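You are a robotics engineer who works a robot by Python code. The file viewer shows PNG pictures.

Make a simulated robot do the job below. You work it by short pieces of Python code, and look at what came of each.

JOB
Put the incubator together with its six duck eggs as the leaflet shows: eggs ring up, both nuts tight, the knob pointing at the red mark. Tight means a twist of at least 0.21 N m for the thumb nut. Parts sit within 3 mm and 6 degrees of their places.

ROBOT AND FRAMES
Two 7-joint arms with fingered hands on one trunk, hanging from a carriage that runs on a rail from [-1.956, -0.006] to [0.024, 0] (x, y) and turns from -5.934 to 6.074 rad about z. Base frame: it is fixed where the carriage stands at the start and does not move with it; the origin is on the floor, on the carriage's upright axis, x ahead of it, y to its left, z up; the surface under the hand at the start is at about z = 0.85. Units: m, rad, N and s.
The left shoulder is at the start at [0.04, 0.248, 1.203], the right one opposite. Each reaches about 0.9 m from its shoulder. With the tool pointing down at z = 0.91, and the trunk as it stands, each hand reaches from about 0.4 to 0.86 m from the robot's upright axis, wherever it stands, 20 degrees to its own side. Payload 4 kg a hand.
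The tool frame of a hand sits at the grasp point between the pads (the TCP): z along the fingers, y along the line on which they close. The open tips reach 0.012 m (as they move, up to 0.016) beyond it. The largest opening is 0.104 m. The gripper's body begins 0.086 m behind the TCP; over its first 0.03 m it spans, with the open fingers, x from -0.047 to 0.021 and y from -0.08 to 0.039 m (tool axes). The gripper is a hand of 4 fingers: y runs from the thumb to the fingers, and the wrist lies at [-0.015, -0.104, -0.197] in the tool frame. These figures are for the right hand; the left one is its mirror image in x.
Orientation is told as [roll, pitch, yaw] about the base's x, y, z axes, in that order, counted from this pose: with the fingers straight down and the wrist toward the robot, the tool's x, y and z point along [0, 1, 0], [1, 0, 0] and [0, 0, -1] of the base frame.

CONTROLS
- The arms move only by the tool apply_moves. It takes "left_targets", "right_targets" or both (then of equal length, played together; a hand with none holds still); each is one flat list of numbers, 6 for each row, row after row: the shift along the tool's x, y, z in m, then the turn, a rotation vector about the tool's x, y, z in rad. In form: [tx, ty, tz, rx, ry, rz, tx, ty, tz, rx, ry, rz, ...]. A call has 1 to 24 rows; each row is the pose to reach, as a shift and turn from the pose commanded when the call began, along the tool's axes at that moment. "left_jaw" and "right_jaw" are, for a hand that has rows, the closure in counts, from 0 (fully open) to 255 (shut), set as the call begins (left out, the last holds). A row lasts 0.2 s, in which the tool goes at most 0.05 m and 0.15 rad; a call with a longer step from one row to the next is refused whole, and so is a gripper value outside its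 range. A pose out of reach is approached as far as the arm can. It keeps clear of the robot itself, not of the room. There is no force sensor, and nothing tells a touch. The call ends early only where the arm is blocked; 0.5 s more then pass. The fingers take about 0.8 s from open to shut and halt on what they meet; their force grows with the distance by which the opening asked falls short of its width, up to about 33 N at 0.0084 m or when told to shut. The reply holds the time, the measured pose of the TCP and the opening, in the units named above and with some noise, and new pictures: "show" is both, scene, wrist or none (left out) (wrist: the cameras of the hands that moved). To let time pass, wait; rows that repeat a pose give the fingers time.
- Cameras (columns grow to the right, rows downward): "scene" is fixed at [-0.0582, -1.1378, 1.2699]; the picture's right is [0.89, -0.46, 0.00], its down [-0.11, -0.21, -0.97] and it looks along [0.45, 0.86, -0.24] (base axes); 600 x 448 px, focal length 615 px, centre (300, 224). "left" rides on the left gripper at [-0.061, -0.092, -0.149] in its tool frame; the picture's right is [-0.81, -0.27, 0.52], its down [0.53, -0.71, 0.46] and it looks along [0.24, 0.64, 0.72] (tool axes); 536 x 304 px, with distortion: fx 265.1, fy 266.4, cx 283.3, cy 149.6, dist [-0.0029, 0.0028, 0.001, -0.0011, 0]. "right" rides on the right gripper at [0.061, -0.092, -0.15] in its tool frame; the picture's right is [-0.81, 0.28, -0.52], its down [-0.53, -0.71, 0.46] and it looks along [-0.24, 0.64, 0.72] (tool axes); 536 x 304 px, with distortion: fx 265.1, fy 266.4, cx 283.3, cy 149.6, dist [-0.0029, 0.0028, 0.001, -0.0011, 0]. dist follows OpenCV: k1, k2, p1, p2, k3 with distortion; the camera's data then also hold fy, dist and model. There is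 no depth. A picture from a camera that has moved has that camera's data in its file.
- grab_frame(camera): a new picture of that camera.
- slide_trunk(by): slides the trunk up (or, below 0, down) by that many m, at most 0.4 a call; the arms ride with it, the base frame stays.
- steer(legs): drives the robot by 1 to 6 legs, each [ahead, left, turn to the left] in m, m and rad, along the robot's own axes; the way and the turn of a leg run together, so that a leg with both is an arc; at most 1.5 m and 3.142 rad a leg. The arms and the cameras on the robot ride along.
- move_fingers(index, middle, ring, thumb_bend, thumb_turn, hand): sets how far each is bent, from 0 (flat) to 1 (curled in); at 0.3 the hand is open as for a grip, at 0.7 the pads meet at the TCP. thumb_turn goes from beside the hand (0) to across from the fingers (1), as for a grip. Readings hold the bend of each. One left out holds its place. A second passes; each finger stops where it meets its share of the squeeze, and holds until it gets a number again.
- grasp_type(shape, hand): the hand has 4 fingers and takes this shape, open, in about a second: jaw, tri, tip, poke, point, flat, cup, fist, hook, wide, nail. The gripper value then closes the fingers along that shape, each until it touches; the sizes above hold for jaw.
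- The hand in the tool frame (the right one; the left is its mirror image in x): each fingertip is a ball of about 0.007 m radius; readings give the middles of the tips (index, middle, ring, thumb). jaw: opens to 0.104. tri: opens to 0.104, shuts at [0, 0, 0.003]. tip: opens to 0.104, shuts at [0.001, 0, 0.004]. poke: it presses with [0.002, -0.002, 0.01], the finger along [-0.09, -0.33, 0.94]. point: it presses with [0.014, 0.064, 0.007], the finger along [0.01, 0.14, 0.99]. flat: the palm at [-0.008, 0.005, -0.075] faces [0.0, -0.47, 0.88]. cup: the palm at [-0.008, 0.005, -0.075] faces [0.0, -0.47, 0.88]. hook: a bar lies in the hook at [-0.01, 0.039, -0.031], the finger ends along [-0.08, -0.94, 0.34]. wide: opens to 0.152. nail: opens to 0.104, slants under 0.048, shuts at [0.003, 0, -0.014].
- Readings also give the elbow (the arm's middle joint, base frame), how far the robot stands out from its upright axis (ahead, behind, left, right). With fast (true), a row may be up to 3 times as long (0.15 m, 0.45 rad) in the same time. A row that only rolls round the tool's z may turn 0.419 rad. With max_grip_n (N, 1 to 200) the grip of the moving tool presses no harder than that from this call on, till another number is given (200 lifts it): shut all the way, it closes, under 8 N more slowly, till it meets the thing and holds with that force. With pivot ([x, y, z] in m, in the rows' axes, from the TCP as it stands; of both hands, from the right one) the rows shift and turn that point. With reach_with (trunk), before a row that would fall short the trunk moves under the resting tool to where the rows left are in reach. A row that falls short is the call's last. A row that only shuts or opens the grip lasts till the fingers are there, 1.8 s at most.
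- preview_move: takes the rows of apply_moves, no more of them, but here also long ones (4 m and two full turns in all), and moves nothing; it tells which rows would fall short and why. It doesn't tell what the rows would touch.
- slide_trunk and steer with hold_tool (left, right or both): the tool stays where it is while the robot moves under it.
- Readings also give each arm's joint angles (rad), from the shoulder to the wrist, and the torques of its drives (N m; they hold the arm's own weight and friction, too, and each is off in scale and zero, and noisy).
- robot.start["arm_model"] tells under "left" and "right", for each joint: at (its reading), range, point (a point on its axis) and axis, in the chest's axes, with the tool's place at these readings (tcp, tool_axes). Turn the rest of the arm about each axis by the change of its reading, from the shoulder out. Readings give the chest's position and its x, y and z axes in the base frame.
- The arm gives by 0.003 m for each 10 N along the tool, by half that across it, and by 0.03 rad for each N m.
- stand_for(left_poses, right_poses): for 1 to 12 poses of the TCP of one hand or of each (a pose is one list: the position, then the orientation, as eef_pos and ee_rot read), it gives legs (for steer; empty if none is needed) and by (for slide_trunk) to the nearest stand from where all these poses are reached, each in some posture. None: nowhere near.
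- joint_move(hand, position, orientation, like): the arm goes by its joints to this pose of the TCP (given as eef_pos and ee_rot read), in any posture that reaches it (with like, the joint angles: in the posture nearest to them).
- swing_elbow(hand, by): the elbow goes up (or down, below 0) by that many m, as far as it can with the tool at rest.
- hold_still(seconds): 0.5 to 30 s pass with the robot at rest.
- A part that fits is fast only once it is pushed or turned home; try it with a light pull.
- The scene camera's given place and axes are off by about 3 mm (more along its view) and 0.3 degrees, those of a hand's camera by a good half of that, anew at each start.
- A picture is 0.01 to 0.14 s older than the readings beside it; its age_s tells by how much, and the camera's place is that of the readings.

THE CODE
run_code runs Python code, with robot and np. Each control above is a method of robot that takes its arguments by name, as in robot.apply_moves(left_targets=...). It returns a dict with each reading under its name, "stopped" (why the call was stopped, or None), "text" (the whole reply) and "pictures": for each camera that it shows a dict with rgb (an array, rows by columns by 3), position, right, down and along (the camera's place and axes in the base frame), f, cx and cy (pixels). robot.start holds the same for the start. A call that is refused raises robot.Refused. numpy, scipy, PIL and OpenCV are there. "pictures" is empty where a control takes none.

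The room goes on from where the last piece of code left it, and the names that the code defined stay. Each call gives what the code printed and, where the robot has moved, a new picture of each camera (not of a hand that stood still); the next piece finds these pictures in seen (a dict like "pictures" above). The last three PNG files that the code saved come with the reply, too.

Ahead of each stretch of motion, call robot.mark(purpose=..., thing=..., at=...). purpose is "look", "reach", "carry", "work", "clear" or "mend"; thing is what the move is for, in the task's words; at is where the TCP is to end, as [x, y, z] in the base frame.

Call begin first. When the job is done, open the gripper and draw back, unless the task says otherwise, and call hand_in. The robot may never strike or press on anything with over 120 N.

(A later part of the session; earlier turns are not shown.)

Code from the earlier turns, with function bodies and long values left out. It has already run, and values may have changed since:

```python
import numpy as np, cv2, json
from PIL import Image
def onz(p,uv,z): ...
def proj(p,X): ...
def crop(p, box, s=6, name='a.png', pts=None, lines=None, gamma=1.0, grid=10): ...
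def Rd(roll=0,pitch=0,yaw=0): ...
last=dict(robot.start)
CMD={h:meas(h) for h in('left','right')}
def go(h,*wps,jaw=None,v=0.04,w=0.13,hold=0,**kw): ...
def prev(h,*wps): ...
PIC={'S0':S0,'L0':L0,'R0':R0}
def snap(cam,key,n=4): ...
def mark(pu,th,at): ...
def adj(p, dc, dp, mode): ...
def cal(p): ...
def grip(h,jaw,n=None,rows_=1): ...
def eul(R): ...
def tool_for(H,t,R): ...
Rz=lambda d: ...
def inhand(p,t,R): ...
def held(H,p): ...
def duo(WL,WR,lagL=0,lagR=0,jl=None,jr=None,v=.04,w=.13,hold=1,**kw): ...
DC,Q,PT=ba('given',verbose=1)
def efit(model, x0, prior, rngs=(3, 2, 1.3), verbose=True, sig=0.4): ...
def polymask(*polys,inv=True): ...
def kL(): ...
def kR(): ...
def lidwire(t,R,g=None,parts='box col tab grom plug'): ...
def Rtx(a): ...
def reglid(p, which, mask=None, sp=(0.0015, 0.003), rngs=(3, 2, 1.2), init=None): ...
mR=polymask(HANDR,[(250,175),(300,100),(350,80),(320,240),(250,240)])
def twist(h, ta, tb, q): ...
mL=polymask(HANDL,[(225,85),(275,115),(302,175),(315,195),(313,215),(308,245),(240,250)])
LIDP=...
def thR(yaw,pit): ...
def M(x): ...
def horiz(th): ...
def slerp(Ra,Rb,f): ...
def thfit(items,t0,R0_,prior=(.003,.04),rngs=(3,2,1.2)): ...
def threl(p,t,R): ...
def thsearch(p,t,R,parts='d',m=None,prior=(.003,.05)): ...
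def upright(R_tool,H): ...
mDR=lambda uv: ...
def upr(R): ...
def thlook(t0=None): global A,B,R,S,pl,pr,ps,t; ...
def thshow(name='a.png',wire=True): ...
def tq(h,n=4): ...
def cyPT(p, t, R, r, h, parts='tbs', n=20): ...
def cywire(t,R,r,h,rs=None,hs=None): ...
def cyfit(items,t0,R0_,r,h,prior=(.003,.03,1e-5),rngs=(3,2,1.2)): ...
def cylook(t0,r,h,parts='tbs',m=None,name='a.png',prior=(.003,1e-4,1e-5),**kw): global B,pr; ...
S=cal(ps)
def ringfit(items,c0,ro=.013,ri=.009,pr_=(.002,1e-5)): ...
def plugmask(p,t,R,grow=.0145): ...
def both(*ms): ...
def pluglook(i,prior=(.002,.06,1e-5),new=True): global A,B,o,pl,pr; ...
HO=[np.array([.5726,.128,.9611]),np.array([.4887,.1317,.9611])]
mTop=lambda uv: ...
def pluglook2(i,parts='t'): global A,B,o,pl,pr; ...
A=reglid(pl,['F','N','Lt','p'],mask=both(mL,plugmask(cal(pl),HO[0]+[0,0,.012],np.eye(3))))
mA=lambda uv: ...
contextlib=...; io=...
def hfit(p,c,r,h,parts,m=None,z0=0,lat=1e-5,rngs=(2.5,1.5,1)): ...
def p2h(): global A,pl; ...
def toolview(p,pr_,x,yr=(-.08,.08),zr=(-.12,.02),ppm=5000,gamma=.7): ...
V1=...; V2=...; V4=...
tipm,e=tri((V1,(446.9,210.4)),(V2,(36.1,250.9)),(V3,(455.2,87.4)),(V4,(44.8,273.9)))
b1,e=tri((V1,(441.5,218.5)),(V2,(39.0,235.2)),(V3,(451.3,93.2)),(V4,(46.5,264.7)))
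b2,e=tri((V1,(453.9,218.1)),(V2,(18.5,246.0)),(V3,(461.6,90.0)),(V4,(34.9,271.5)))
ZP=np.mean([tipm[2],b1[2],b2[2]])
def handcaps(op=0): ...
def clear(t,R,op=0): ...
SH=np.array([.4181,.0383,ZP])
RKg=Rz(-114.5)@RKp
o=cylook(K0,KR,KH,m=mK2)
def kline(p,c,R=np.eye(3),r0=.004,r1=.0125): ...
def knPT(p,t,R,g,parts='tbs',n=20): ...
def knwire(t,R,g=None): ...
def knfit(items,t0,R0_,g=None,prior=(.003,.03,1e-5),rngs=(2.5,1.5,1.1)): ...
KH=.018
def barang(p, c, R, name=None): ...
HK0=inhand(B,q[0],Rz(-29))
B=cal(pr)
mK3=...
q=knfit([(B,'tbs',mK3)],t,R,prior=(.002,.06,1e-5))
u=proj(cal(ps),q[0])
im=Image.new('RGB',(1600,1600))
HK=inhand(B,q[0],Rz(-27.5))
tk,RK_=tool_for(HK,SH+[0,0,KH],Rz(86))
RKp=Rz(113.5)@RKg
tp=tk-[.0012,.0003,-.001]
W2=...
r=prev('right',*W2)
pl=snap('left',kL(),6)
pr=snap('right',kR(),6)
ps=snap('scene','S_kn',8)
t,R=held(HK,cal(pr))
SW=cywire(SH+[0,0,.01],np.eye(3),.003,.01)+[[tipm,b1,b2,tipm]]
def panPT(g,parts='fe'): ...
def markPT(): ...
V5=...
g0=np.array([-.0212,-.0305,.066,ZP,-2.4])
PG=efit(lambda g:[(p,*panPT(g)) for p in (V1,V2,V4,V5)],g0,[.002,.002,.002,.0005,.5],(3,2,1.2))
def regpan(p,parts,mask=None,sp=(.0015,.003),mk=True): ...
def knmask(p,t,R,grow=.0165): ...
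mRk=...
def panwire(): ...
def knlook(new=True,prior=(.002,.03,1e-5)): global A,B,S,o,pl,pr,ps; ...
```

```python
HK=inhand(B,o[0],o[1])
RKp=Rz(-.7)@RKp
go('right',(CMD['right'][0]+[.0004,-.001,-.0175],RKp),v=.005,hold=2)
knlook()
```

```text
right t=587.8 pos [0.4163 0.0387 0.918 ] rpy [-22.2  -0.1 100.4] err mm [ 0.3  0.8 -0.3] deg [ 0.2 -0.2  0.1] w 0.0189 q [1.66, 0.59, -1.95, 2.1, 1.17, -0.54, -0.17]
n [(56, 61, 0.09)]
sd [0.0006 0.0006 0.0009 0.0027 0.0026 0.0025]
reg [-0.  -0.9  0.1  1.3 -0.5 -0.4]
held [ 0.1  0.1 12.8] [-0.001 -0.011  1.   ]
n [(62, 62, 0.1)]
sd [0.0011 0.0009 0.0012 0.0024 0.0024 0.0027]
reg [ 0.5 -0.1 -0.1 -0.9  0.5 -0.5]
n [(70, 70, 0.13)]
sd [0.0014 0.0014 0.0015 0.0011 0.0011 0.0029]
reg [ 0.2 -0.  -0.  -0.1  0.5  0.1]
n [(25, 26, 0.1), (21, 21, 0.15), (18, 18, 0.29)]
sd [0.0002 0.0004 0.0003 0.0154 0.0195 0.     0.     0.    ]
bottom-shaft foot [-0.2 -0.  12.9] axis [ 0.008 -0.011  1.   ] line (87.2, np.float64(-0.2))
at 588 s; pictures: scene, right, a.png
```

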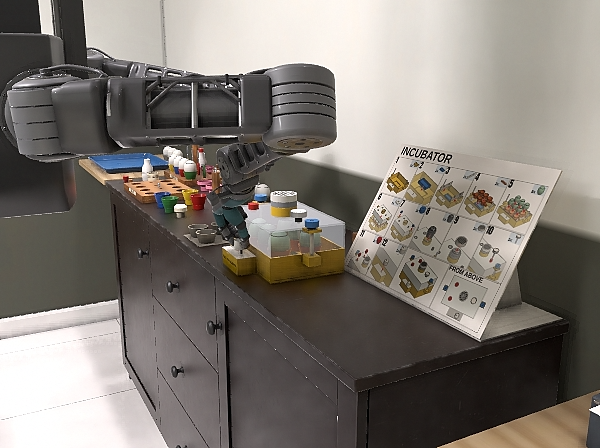

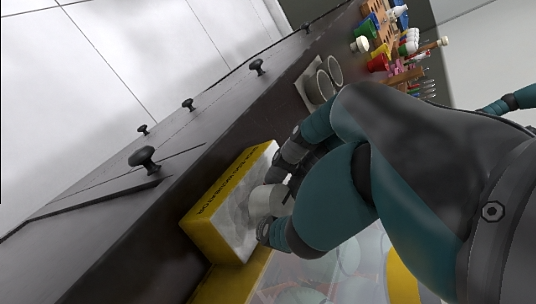

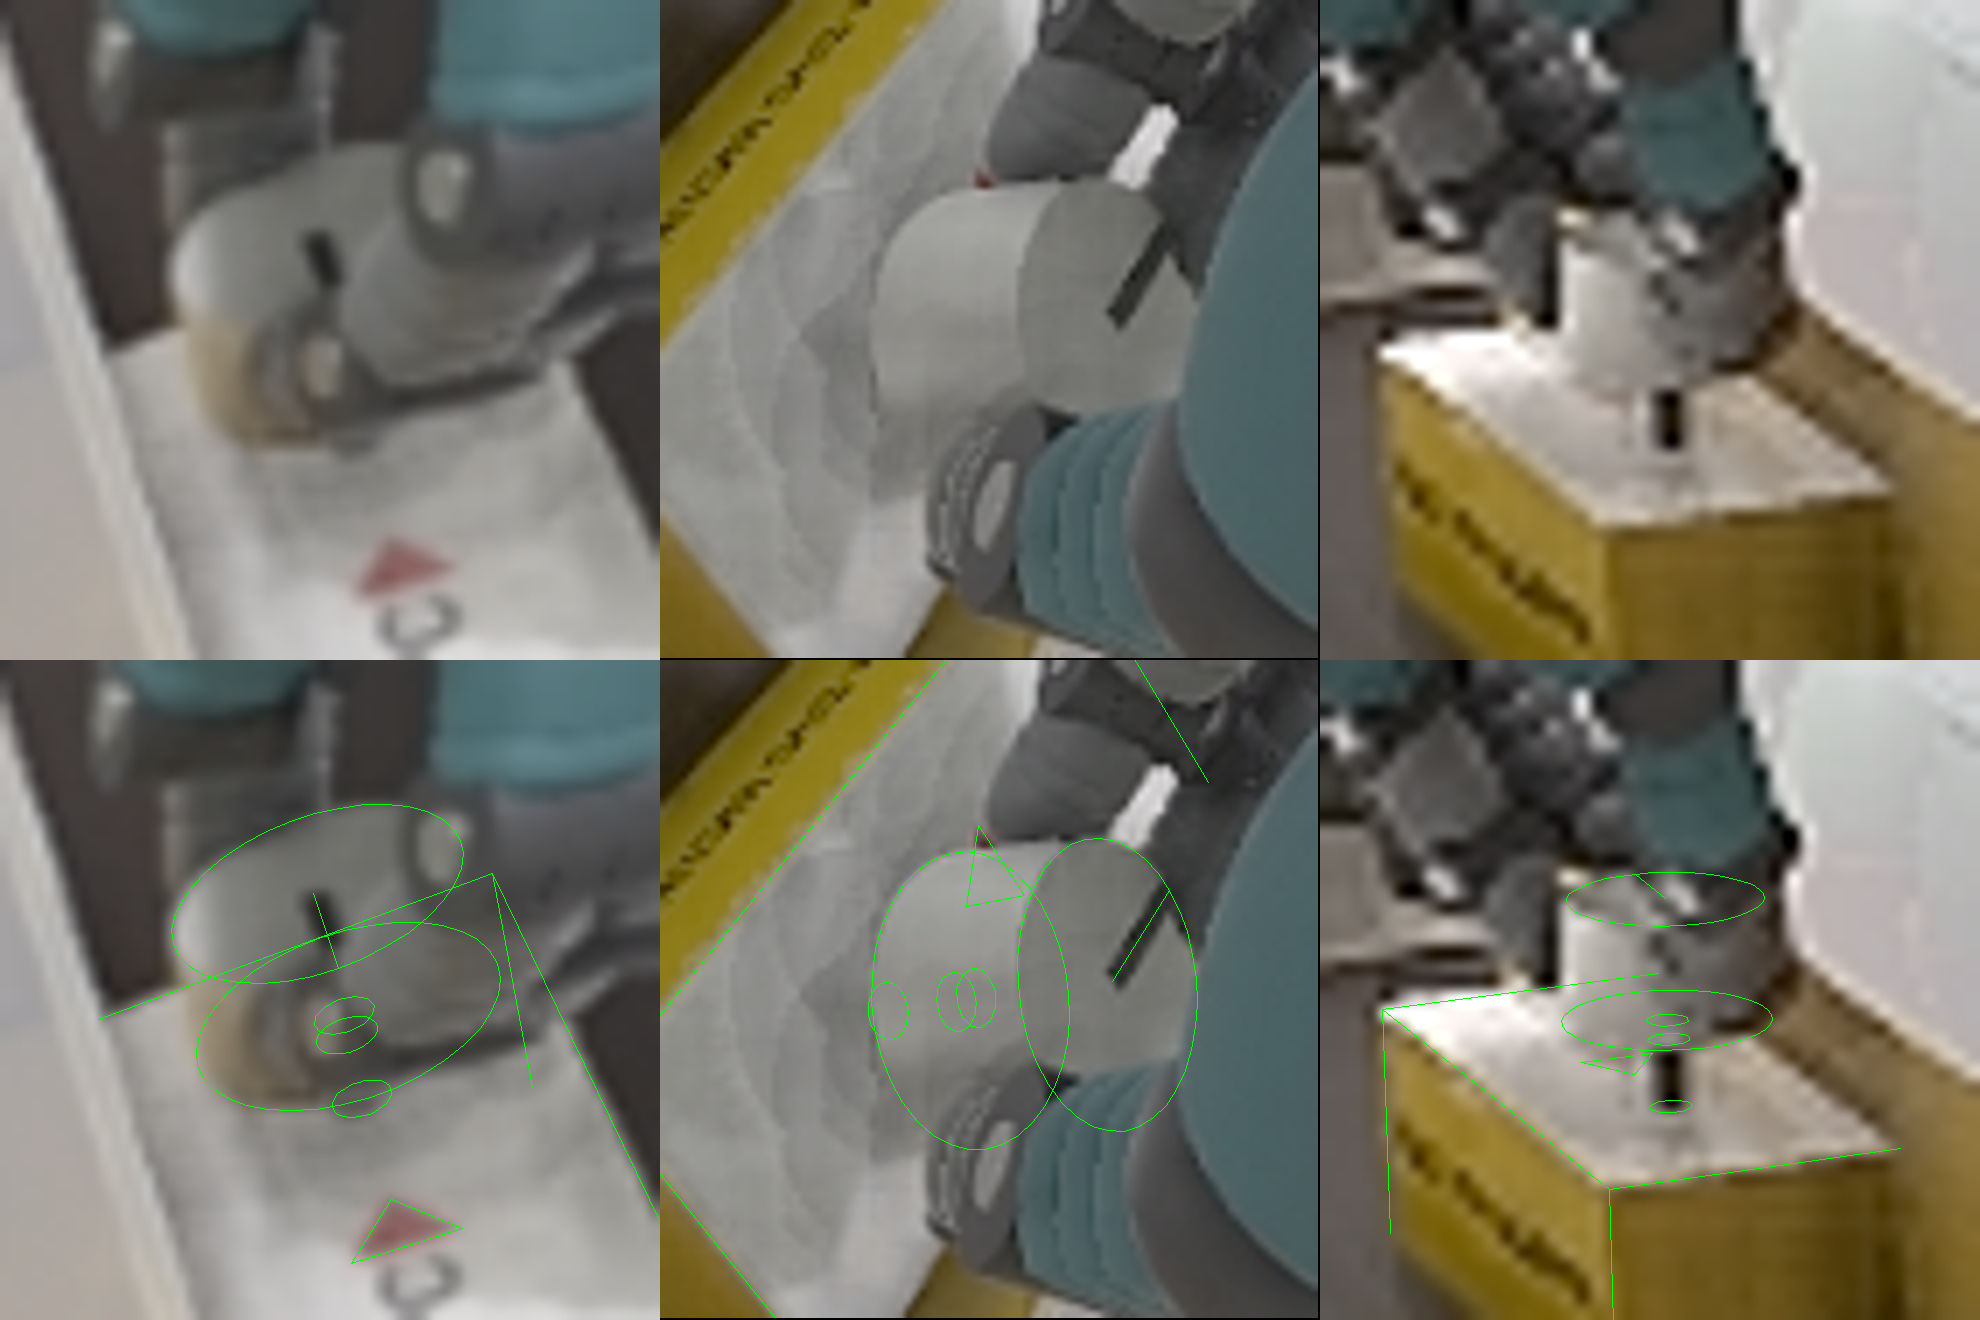

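```python
tfree=tq('right'); z0=CMD['right'][0]+[.0001,0,-.009]
go('right',(z0,None),v=.002,hold=1)
twist('right',tq('right'),tfree,last['right_joint angles']); print(last['right_fingertips'])
knlook()
```

```text
right t=589.7 pos [0.4172 0.0379 0.9107] rpy [-22.2  -0.1 100.4] err mm [1.1 0.  1.4] deg [ 0.2 -0.2  0.1] w 0.0192 q [1.63, 0.59, -1.96, 2.09, 1.14, -0.53, -0.17]
wrench by the hand [-2.17 -2.41  0.62  0.02  0.05  0.02] sd [0.58 0.84 0.95 0.08 0.08 0.08]
[[0.0078, 0.0176, 0.004], [-0.0087, 0.0171, 0.0052], [-0.0245, -0.0037, -0.0664], [0.0006, -0.0185, 0.0036]]
n [(54, 58, 0.17)]
sd [0.0006 0.0006 0.0014 0.0027 0.0027 0.0026]
reg [-0.5  0.4 -0.2  0.2 -1.  -0.2]
held [ 0.6 -0.1  2.8] [-0.001 -0.011  1.   ]
n [(58, 58, 0.11)]
sd [0.0011 0.0009 0.0013 0.0025 0.0024 0.0027]
reg [ 0.5 -0.1 -0.1 -0.8  0.7 -0.5]
n [(70, 70, 0.15)]
sd [0.0014 0.0014 0.0015 0.0011 0.0011 0.0029]
reg [ 0.1 -0.   0.  -0.1  0.4  0. ]
n [(23, 26, 0.1), (21, 21, 0.13), (18, 18, 0.4)]
sd [0.0002 0.0004 0.0003 0.0156 0.0201 0.     0.     0.    ]
bottom-shaft foot [-0.2 -0.3  3.9] axis [-0.009 -0.024  1.   ] line (86.0, np.float64(0.1))
at 590 s; pictures: scene, right, a.png
```

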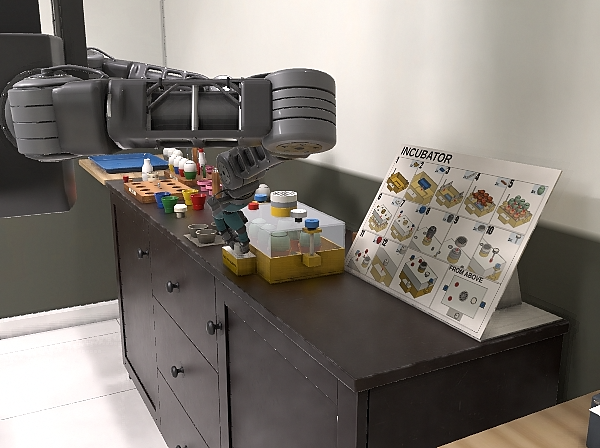

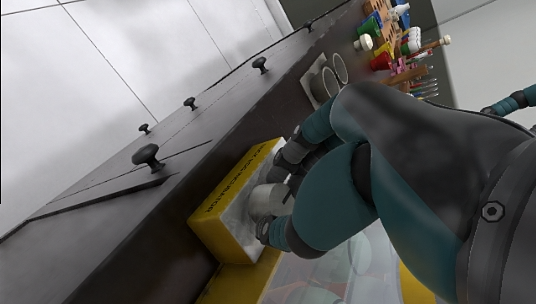

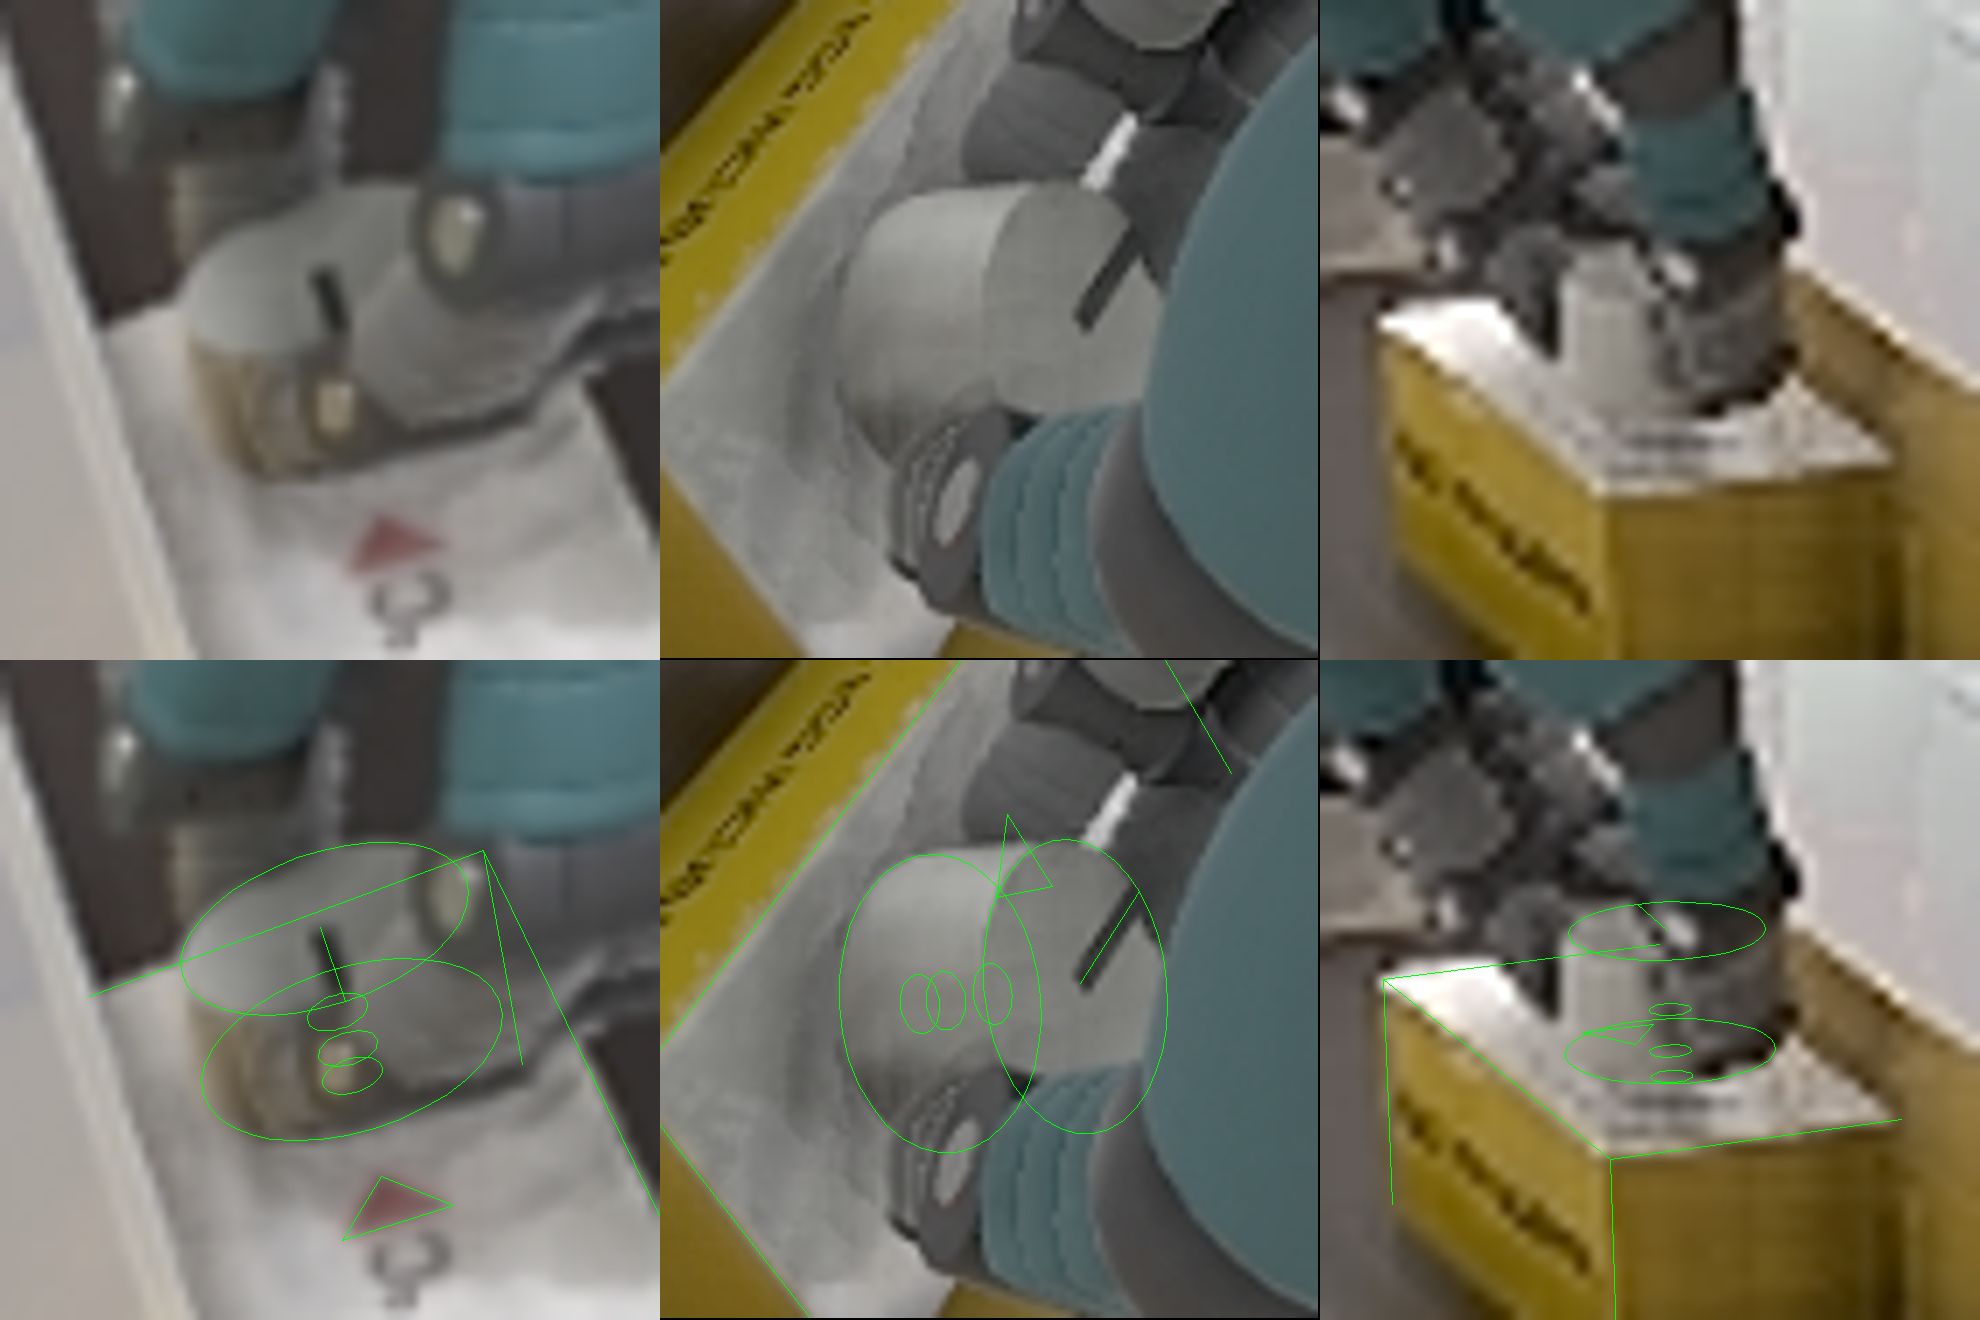

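```python
tfree=tq('right'); mark('work','knob',z0-[0,0,.004])
go('right',(z0+[0,.0002,-.011],None),v=.002,hold=1)
twist('right',tq('right'),tfree,last['right_joint angles']); print(last['right_fingertips'])
knlook()
```

```text
right t=591.4 pos [0.4161 0.0401 0.9054] rpy [-22.3  -0.5 100.3] err mm [-0.   2.   7.1] deg [ 0.5 -0.3  0. ] w 0.0191 q [1.62, 0.59, -1.96, 2.09, 1.12, -0.53, -0.16]
wrench by the hand [  3.11   3.3  -14.26  -0.04   0.01   0.11] sd [0.59 0.84 0.96 0.08 0.08 0.08]
[[0.0079, 0.0174, 0.0038], [-0.0093, 0.0159, 0.0041], [-0.0245, -0.0037, -0.0664], [0.0, -0.0195, 0.0025]]
n [(52, 58, 0.14)]
sd [0.0006 0.0006 0.0014 0.0027 0.0027 0.0025]
reg [-0.6 -0.5 -0.   0.9 -1.  -0.2]
held [ 1.   1.  -1.1] [-0.001 -0.016  1.   ]
n [(54, 54, 0.13)]
sd [0.0011 0.0009 0.0013 0.0025 0.0024 0.0027]
reg [-0.2 -0.4  0.3 -0.5 -0.6 -1. ]
n [(70, 70, 0.16)]
sd [0.0014 0.0014 0.0015 0.0011 0.0011 0.0029]
reg [ 0.1 -0.   0.  -0.1  0.4 -0. ]
n [(21, 26, 0.17), (20, 21, 0.2), (18, 18, 0.12)]
sd [0.0002 0.0004 0.0003 0.0163 0.0234 0.     0.     0.    ]
bottom-shaft foot [0.2 0.4 1. ] axis [-0.003 -0.004  1.   ] line (86.4, np.float64(-0.0))
at 591 s; pictures: scene, right, a.png
```

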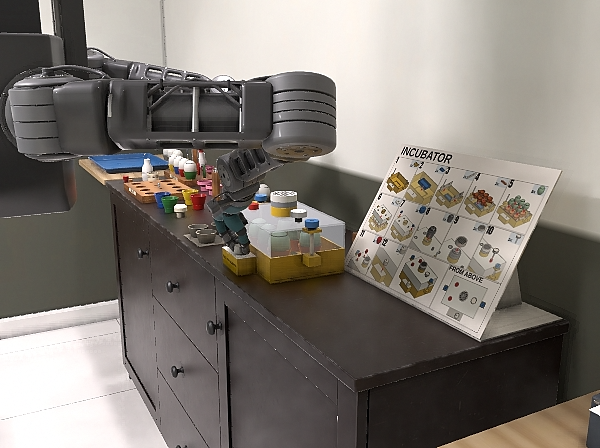

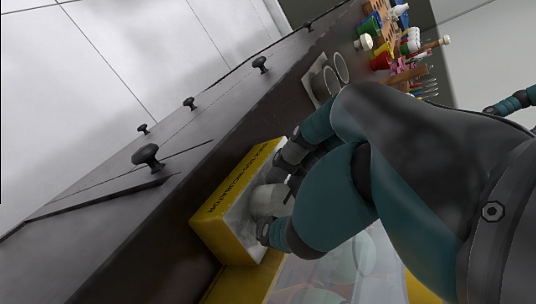

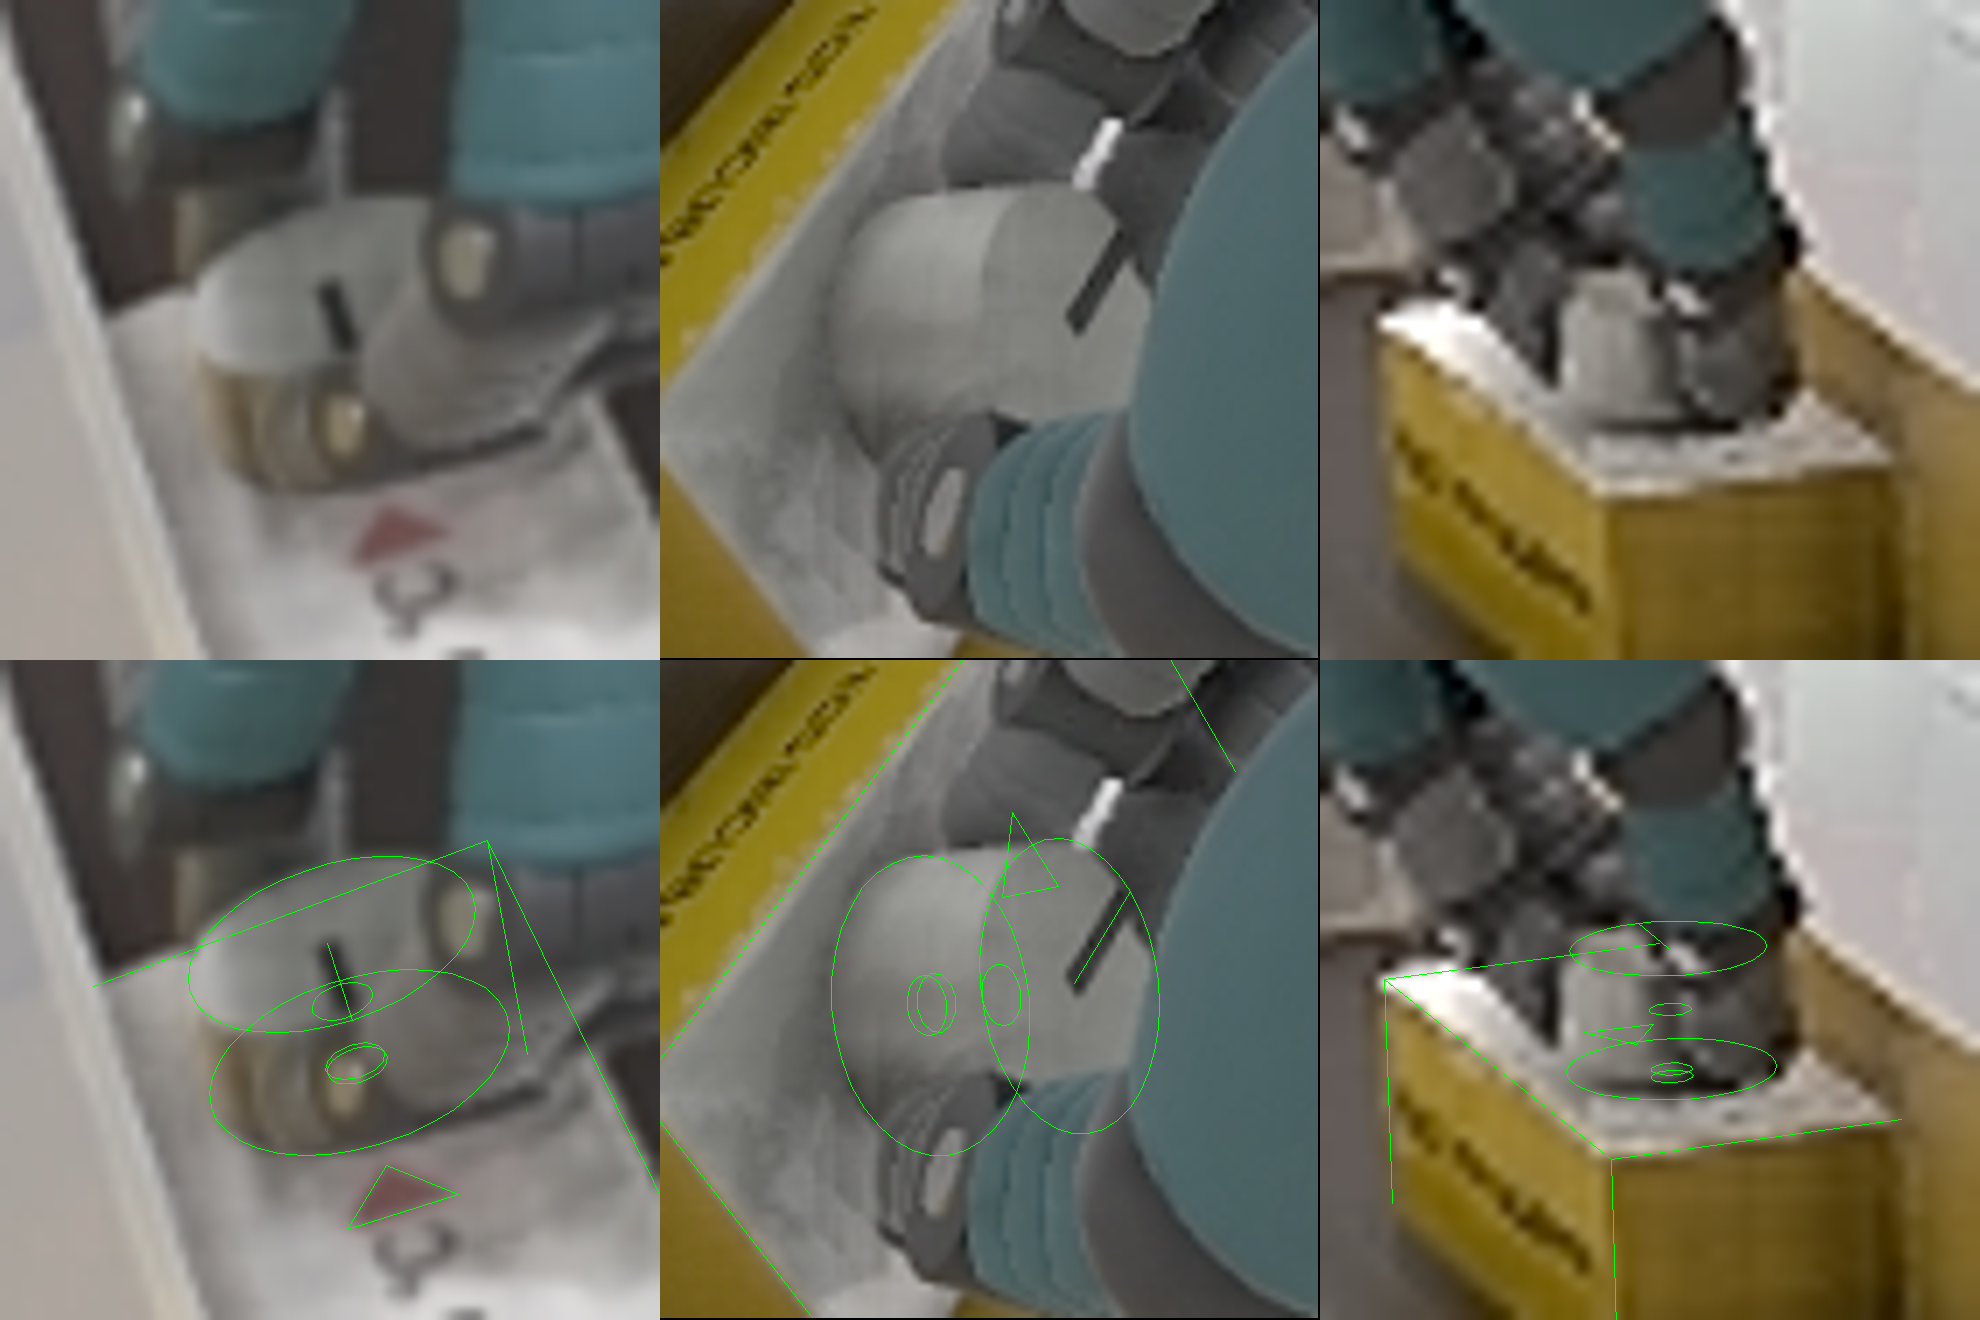

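```python
KPRESS=(pl,pr,ps,o)
go('right',(z0+[0,.0002,-.0015],None),v=.002,hold=2)
twist('right',tq('right'),tfree,last['right_joint angles']); print(last['right_fingertips'])
knlook()
```

```text
right t=593.1 pos [0.4159 0.0388 0.9059] rpy [-22.1  -0.  100.2] err mm [-0.2  0.7 -1.9] deg [ 0.  -0.1 -0.1] w 0.0179 q [1.63, 0.59, -1.96, 2.09, 1.14, -0.53, -0.17]
wrench by the hand [ 0.1   0.4   2.4  -0.02 -0.01  0.03] sd [0.58 0.83 0.95 0.08 0.08 0.08]
[[0.0083, 0.018, 0.004], [-0.0092, 0.0172, 0.0047], [-0.0245, -0.0037, -0.0664], [0.002, -0.0182, 0.0028]]
n [(51, 58, 0.14)]
sd [0.0006 0.0006 0.0014 0.0027 0.0027 0.0026]
reg [-1.1  0.1 -0.3  0.5 -1.6 -0.6]
held [ 0.8 -0.2  0.8] [ 0.002 -0.007  1.   ]
n [(57, 57, 0.1)]
sd [0.0011 0.0009 0.0013 0.0025 0.0024 0.0027]
reg [-0.2  0.2  0.5 -1.3 -0.8 -0.3]
n [(70, 70, 0.16)]
sd [0.0014 0.0014 0.0015 0.0011 0.0011 0.0029]
reg [ 0.2 -0.   0.  -0.1  0.5 -0. ]
n [(24, 26, 0.11), (19, 21, 0.21), (18, 18, 0.19)]
sd [0.0002 0.0004 0.0003 0.0156 0.0192 0.     0.     0.    ]
bottom-shaft foot [0.2 0.3 1. ] axis [-0.    -0.011  1.   ] line (85.4, np.float64(0.1))
at 593 s; pictures: scene, a.png
```

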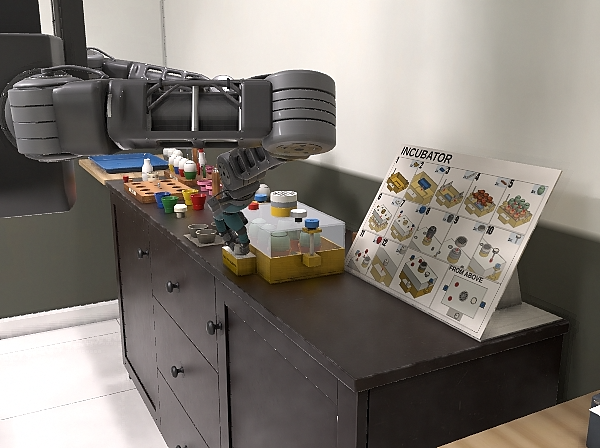

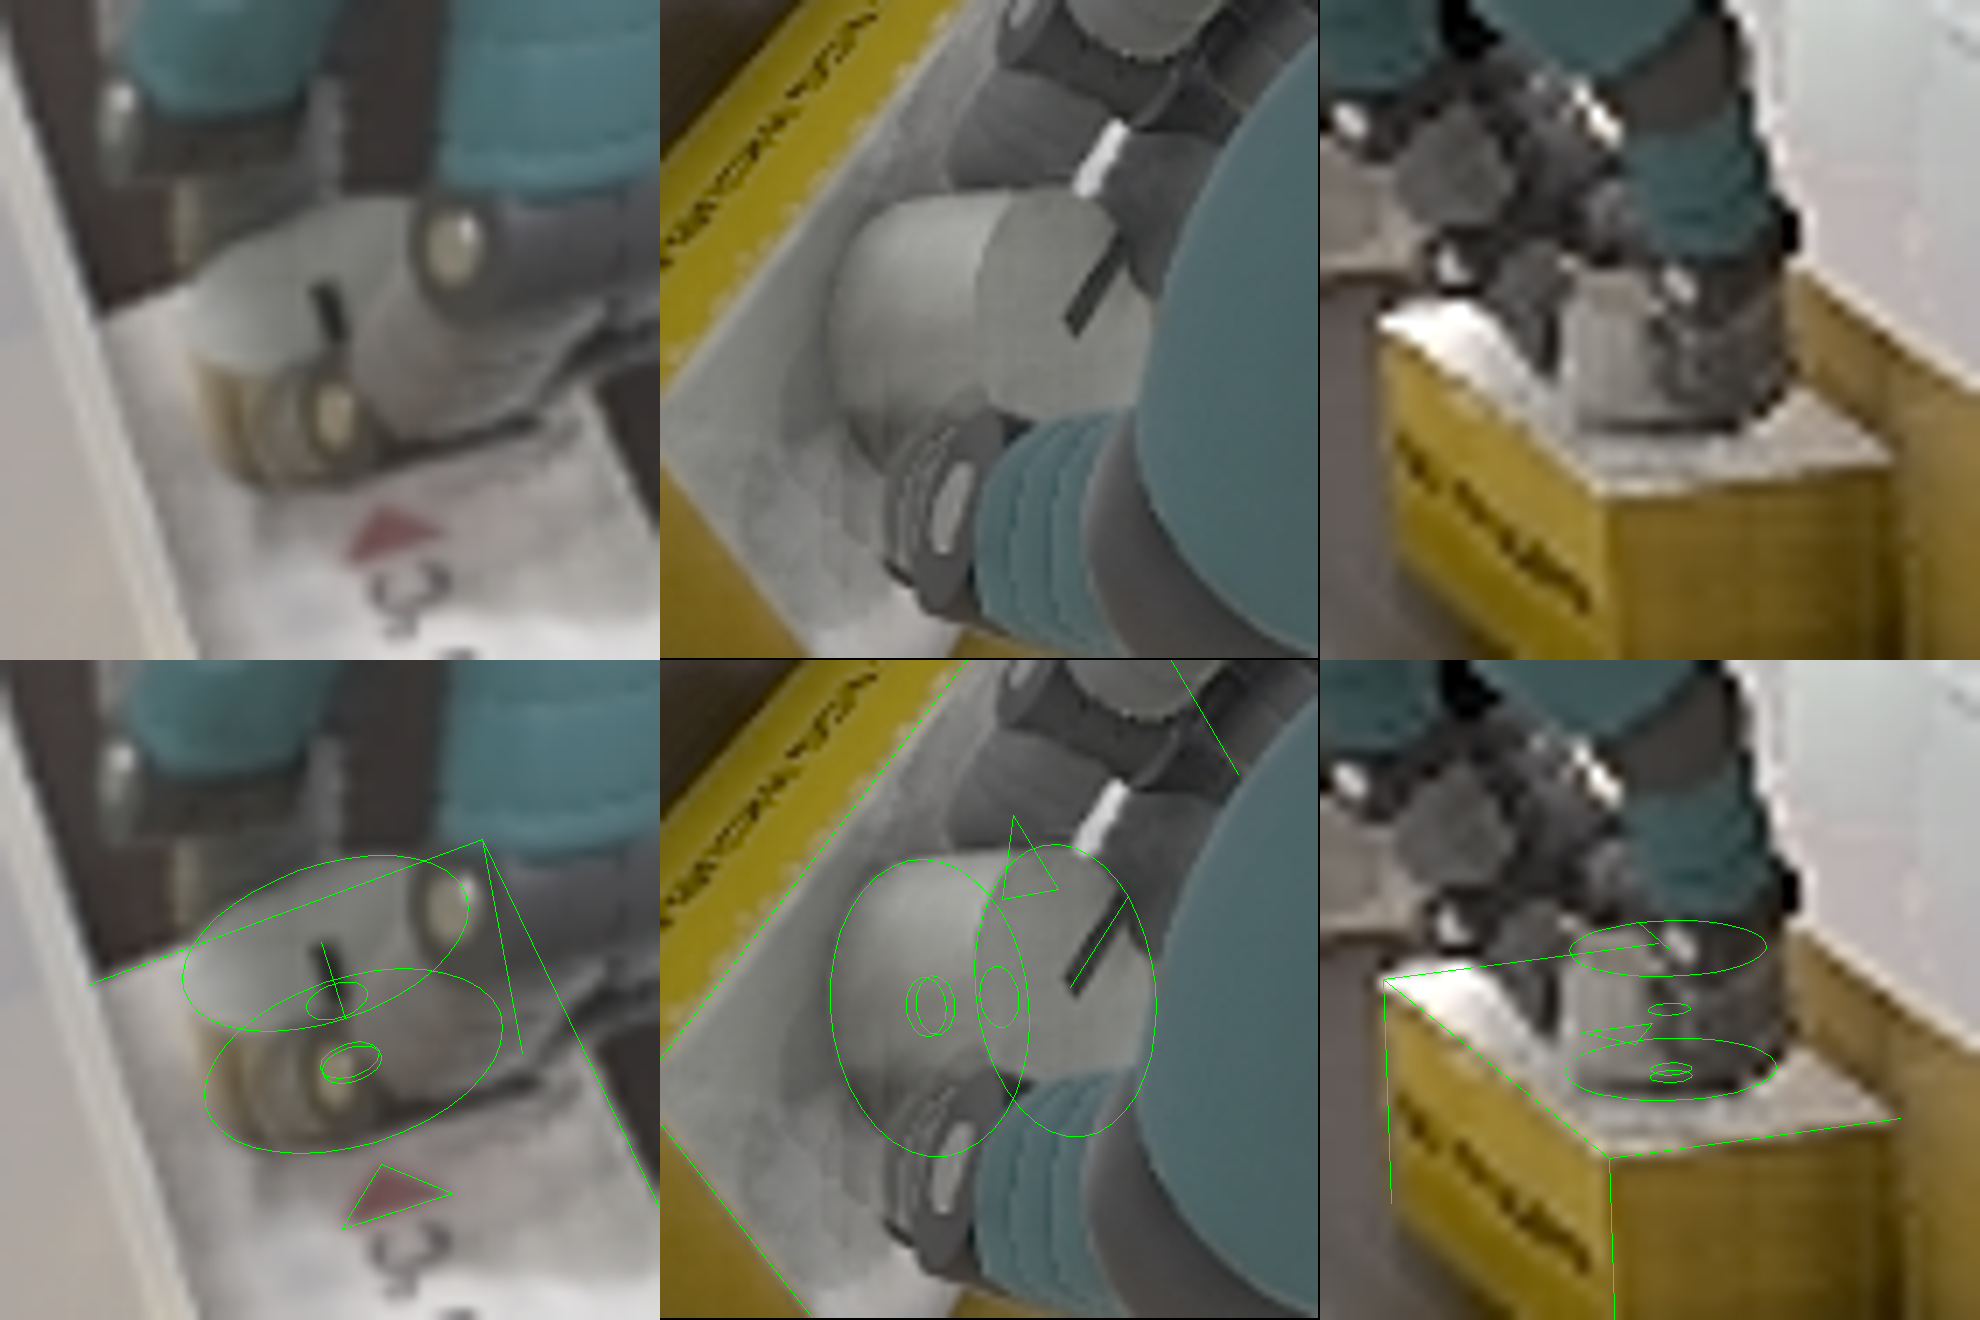

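```python
c0=CMD['right'][0].copy(); mark('clear','knob',c0-RKp[:,2]*.06)
grip('right',145)
go('right',(c0-RKp[:,2]*.055,None),v=.025,hold=1)
pl=snap('left',kL(),8); pr=snap('right',kR(),8); ps=snap('scene','S_kn',12)
t=SH+[0,0,KH+.001]; R=Rz(86)
B=regpan(pr,'fev',both(mR,knmask(cal(pr),t,R))); A=regpan(pl,'few',knmask(cal(pl),t,R)); S=regpan(ps,'frvw',knmask(cal(ps),t,R),mk=False)
o=knfit([(B,'tbs',lambda uv:(uv[:,0]<250)|(uv[:,1]<228)),(A,'tbs',None),(S,'tbs',None)],t,R,prior=(.002,.03,1e-5))
print('bottom-shaft foot',((o[0]-o[1][:,2]*KH-SH)*1000).round(1),'axis',o[1][:,2].round(3),'line',barang(B,o[0],o[1]),barang(A,o[0],o[1]))
d=(tipm+b1+b2)/3-o[0]; print('to the mark',np.degrees(np.arctan2(d[1],d[0])))
L=knwire(*o[:2])+panwire(); c=(o[0]+SH)/2+[0,.006,0]; u,v,w_=proj(A,c),proj(B,c),proj(S,c); im=Image.new('RGB',(1980,1320))
for j,l in enumerate([None,L]):
    im.paste(crop(A,(u[0]-30,u[1]-30,u[0]+30,u[1]+30),11,None,lines=l,grid=0,gamma=.9),(0,660*j)); im.paste(crop(B,(v[0]-47,v[1]-47,v[0]+47,v[1]+47),7,None,lines=l,grid=0,gamma=.7),(660,660*j)); im.paste(crop(S,(w_[0]-22,w_[1]-22,w_[0]+22,w_[1]+22),15,None,lines=l,grid=0,gamma=.9),(1320,660*j))
im.save('a.png')
```

```text
right t=594.5 pos [0.4165 0.0369 0.9089] rpy [-22.1  -0.  100.5] err mm [ 0.4 -1.2  1.1] deg [ 0.  -0.1  0.2] w 0.0446 q [1.63, 0.59, -1.96, 2.09, 1.14, -0.54, -0.17]
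tips [[0.0087, 0.0304, 0.0043], [-0.0084, 0.0287, 0.004], [-0.0246, -0.0068, -0.0564], [0.0001, -0.031, 0.0031]] [0.52, 0.53, 0.95, 0.54, 1.0]
right t=595.7 pos [0.3957 0.0338 0.9591] rpy [-22.1  -0.  100.5] err mm [-0.2 -0.6  0.3] deg [ 0.  -0.1  0.2] w 0.0443 q [1.74, 0.63, -1.92, 2.2, 1.24, -0.6, -0.14]
n [(59, 61, 0.2)]
sd [0.0007 0.0007 0.0012 0.0026 0.0026 0.0027]
reg [-0.1 -0.3 -0.   1.3 -1.  -1. ]
n [(72, 72, 0.12)]
sd [0.0011 0.0009 0.0012 0.0023 0.0023 0.0026]
reg [-0.1  0.1  0.6 -2.  -1.2 -0.9]
n [(70, 70, 0.18)]
sd [0.0014 0.0014 0.0015 0.0011 0.0011 0.0029]
reg [ 0.1 -0.   0.  -0.1  0.4 -0.1]
n [(59, 67, 0.09), (73, 74, 0.15), (74, 74, 0.12)]
sd [0.0001 0.0001 0.0001 0.0113 0.0106 0.     0.     0.    ]
bottom-shaft foot [ 0.  -0.1  0.7] axis [0.007 0.001 1.   ] line (85.3, np.float64(-0.2)) (85.2, np.float64(-0.1))
to the mark 85.16800603379804
at 596 s; pictures: scene, right, a.png
```

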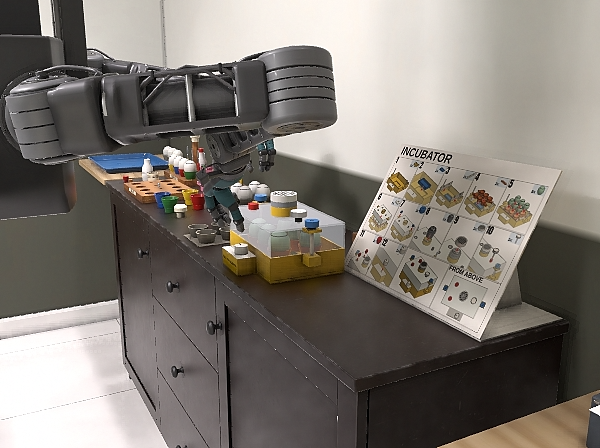

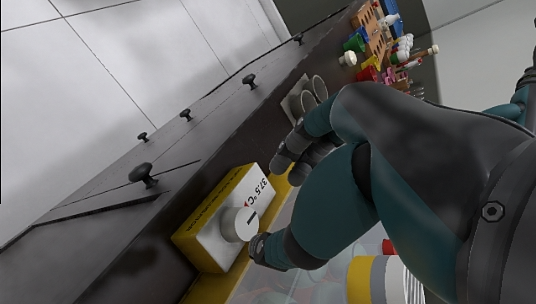

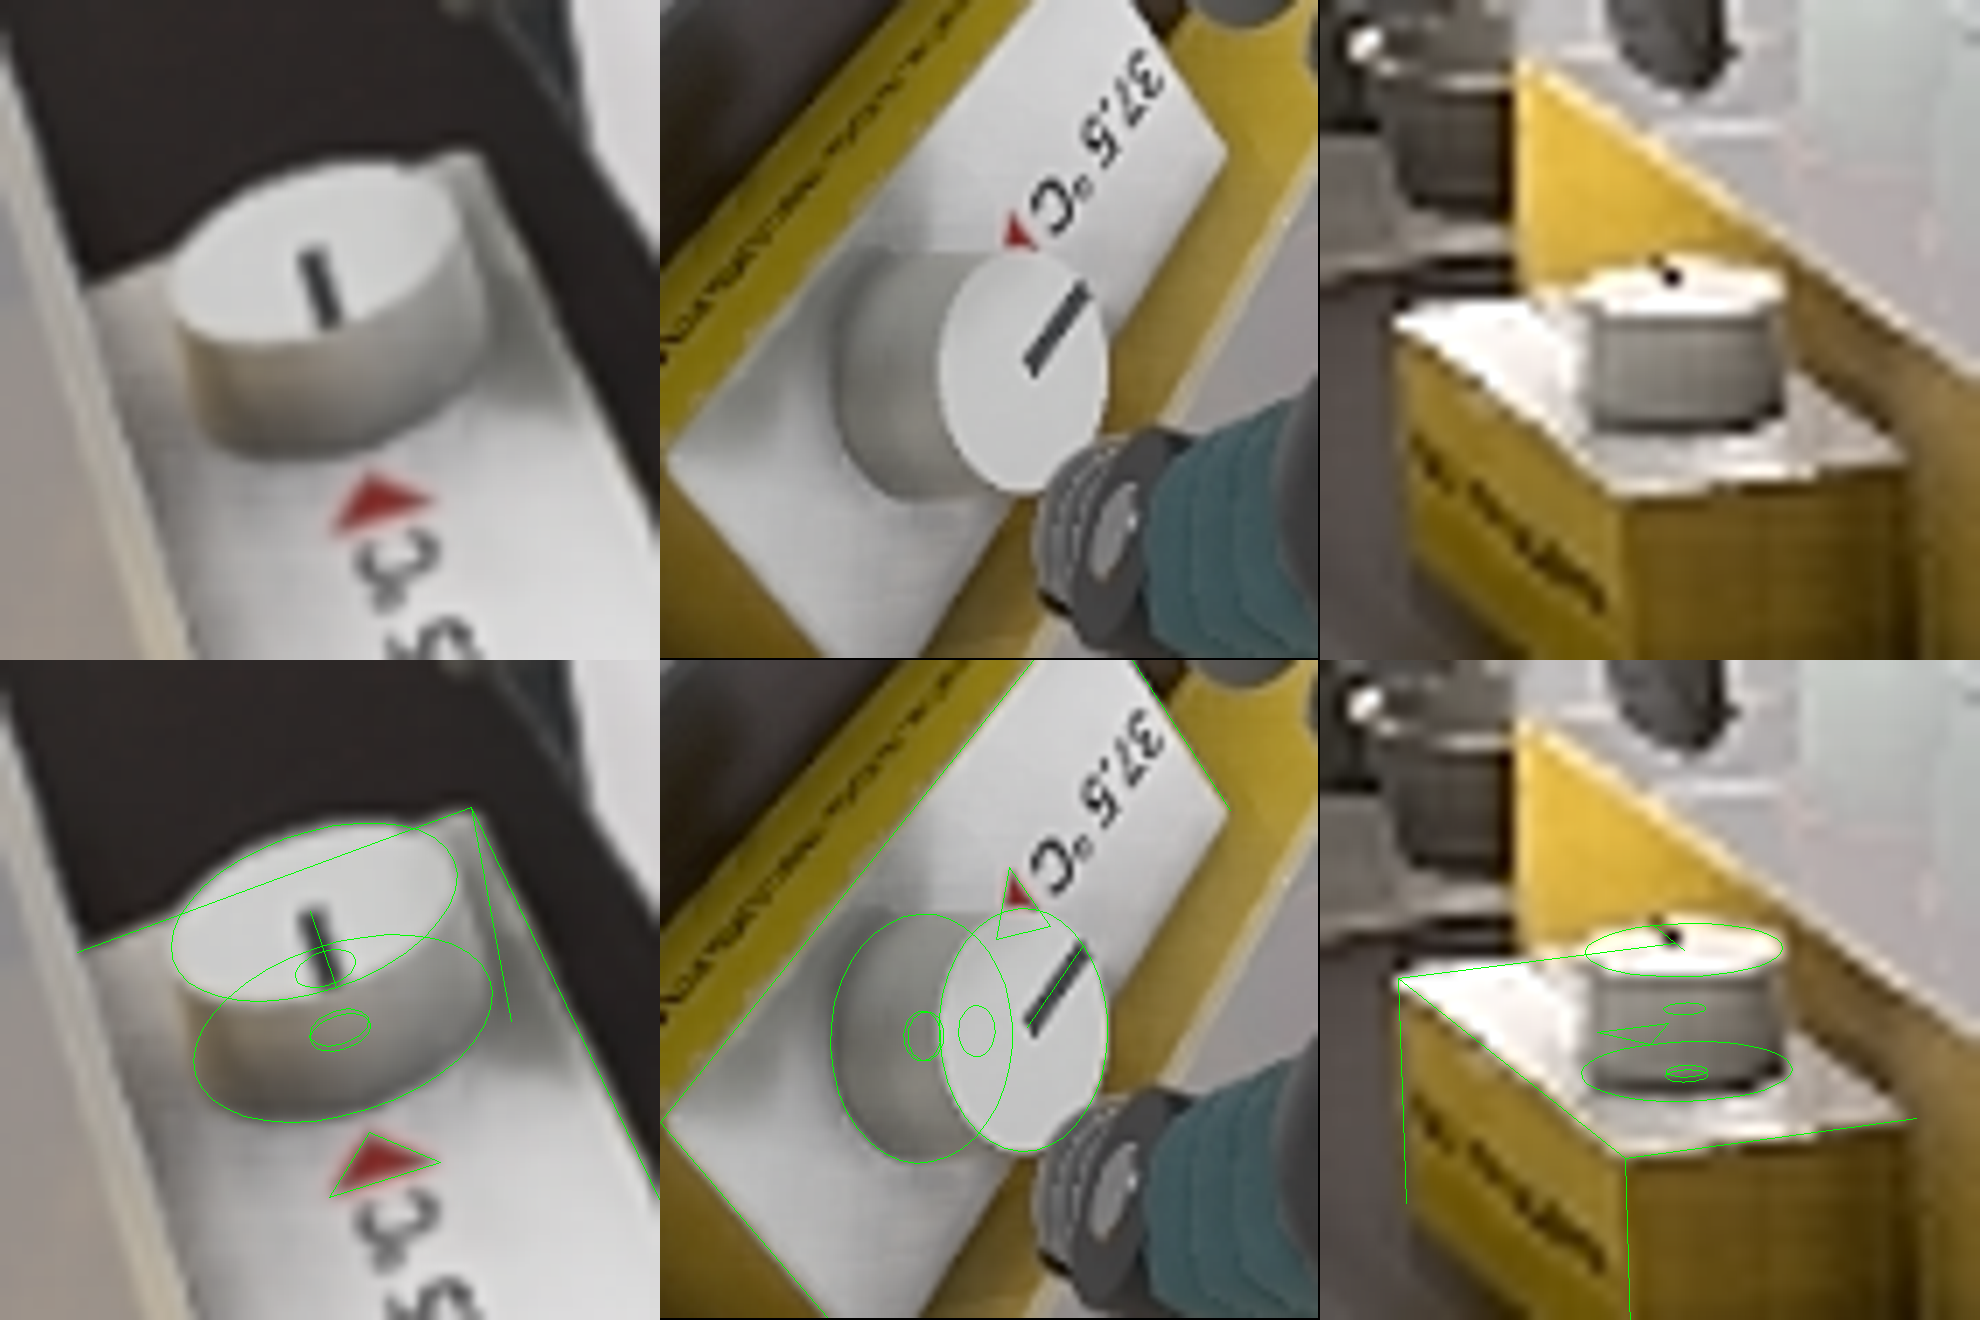

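```python
RE_=Rd(0,0,45); WR_=[((.41,-.01,1.03),slerp(RKp,RE_,.35)),((.46,-.15,1.09),RE_)]; WL_=[((.52,.28,1.10),Rd(0,0,-62)@Rtx(-5))]
r=prev('right',*WR_); assert 'every row is in reach' in r['text']
r=prev('left',*WL_); assert 'every row is in reach' in r['text']
mark('clear','incubator',WR_[-1][0])
duo(WL_,WR_,jl=0,jr=0,hold=2,max_grip_n=200)
pl=snap('left',kL(),8); pr=snap('right',kR(),8); ps=snap('scene','S_end',12)
crop(pl,(250,0,536,230),6,'a.png',grid=0); crop(pr,(0,40,330,304),5,'b.png',grid=0); crop(ps,(170,130,400,320),7,'c.png',grid=0)
```

```text
every row is in reach
right fingertips at the last pose, as now bent (base frame): [[0.475, -0.123, 1.086], [0.487, -0.136, 1.086], [0.473, -0.173, 1.146], [0.438, -0.172, 1.087]]
every row is in reach
left fingertips at the last pose, as now bent (base frame): [[0.523, 0.255, 1.099], [0.539, 0.263, 1.099], [0.536, 0.303, 1.155], [0.508, 0.302, 1.095]]
left t=598.1 pos [0.5183 0.2794 1.1002] rpy [  0.   -5.2 -62.1] err mm [-1.7 -0.6  0.2] deg [-0.2 -0.1 -0.1] w 0.0989 q [2.24, 1.23, -2.15, 1.82, -0.91, 0.97, 2.44]
right t=598.1 pos [ 0.4609 -0.1519  1.0889] rpy [ 0.  -0.1 45.1] err mm [ 0.9 -1.9 -1.1] deg [ 0.1 -0.1  0.1] w 0.1034 q [1.98, 1.12, -1.79, 2.19, 1.61, -0.97, 0.33]
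at 598 s; pictures: scene, right, left, a.png, b.png, c.png
```

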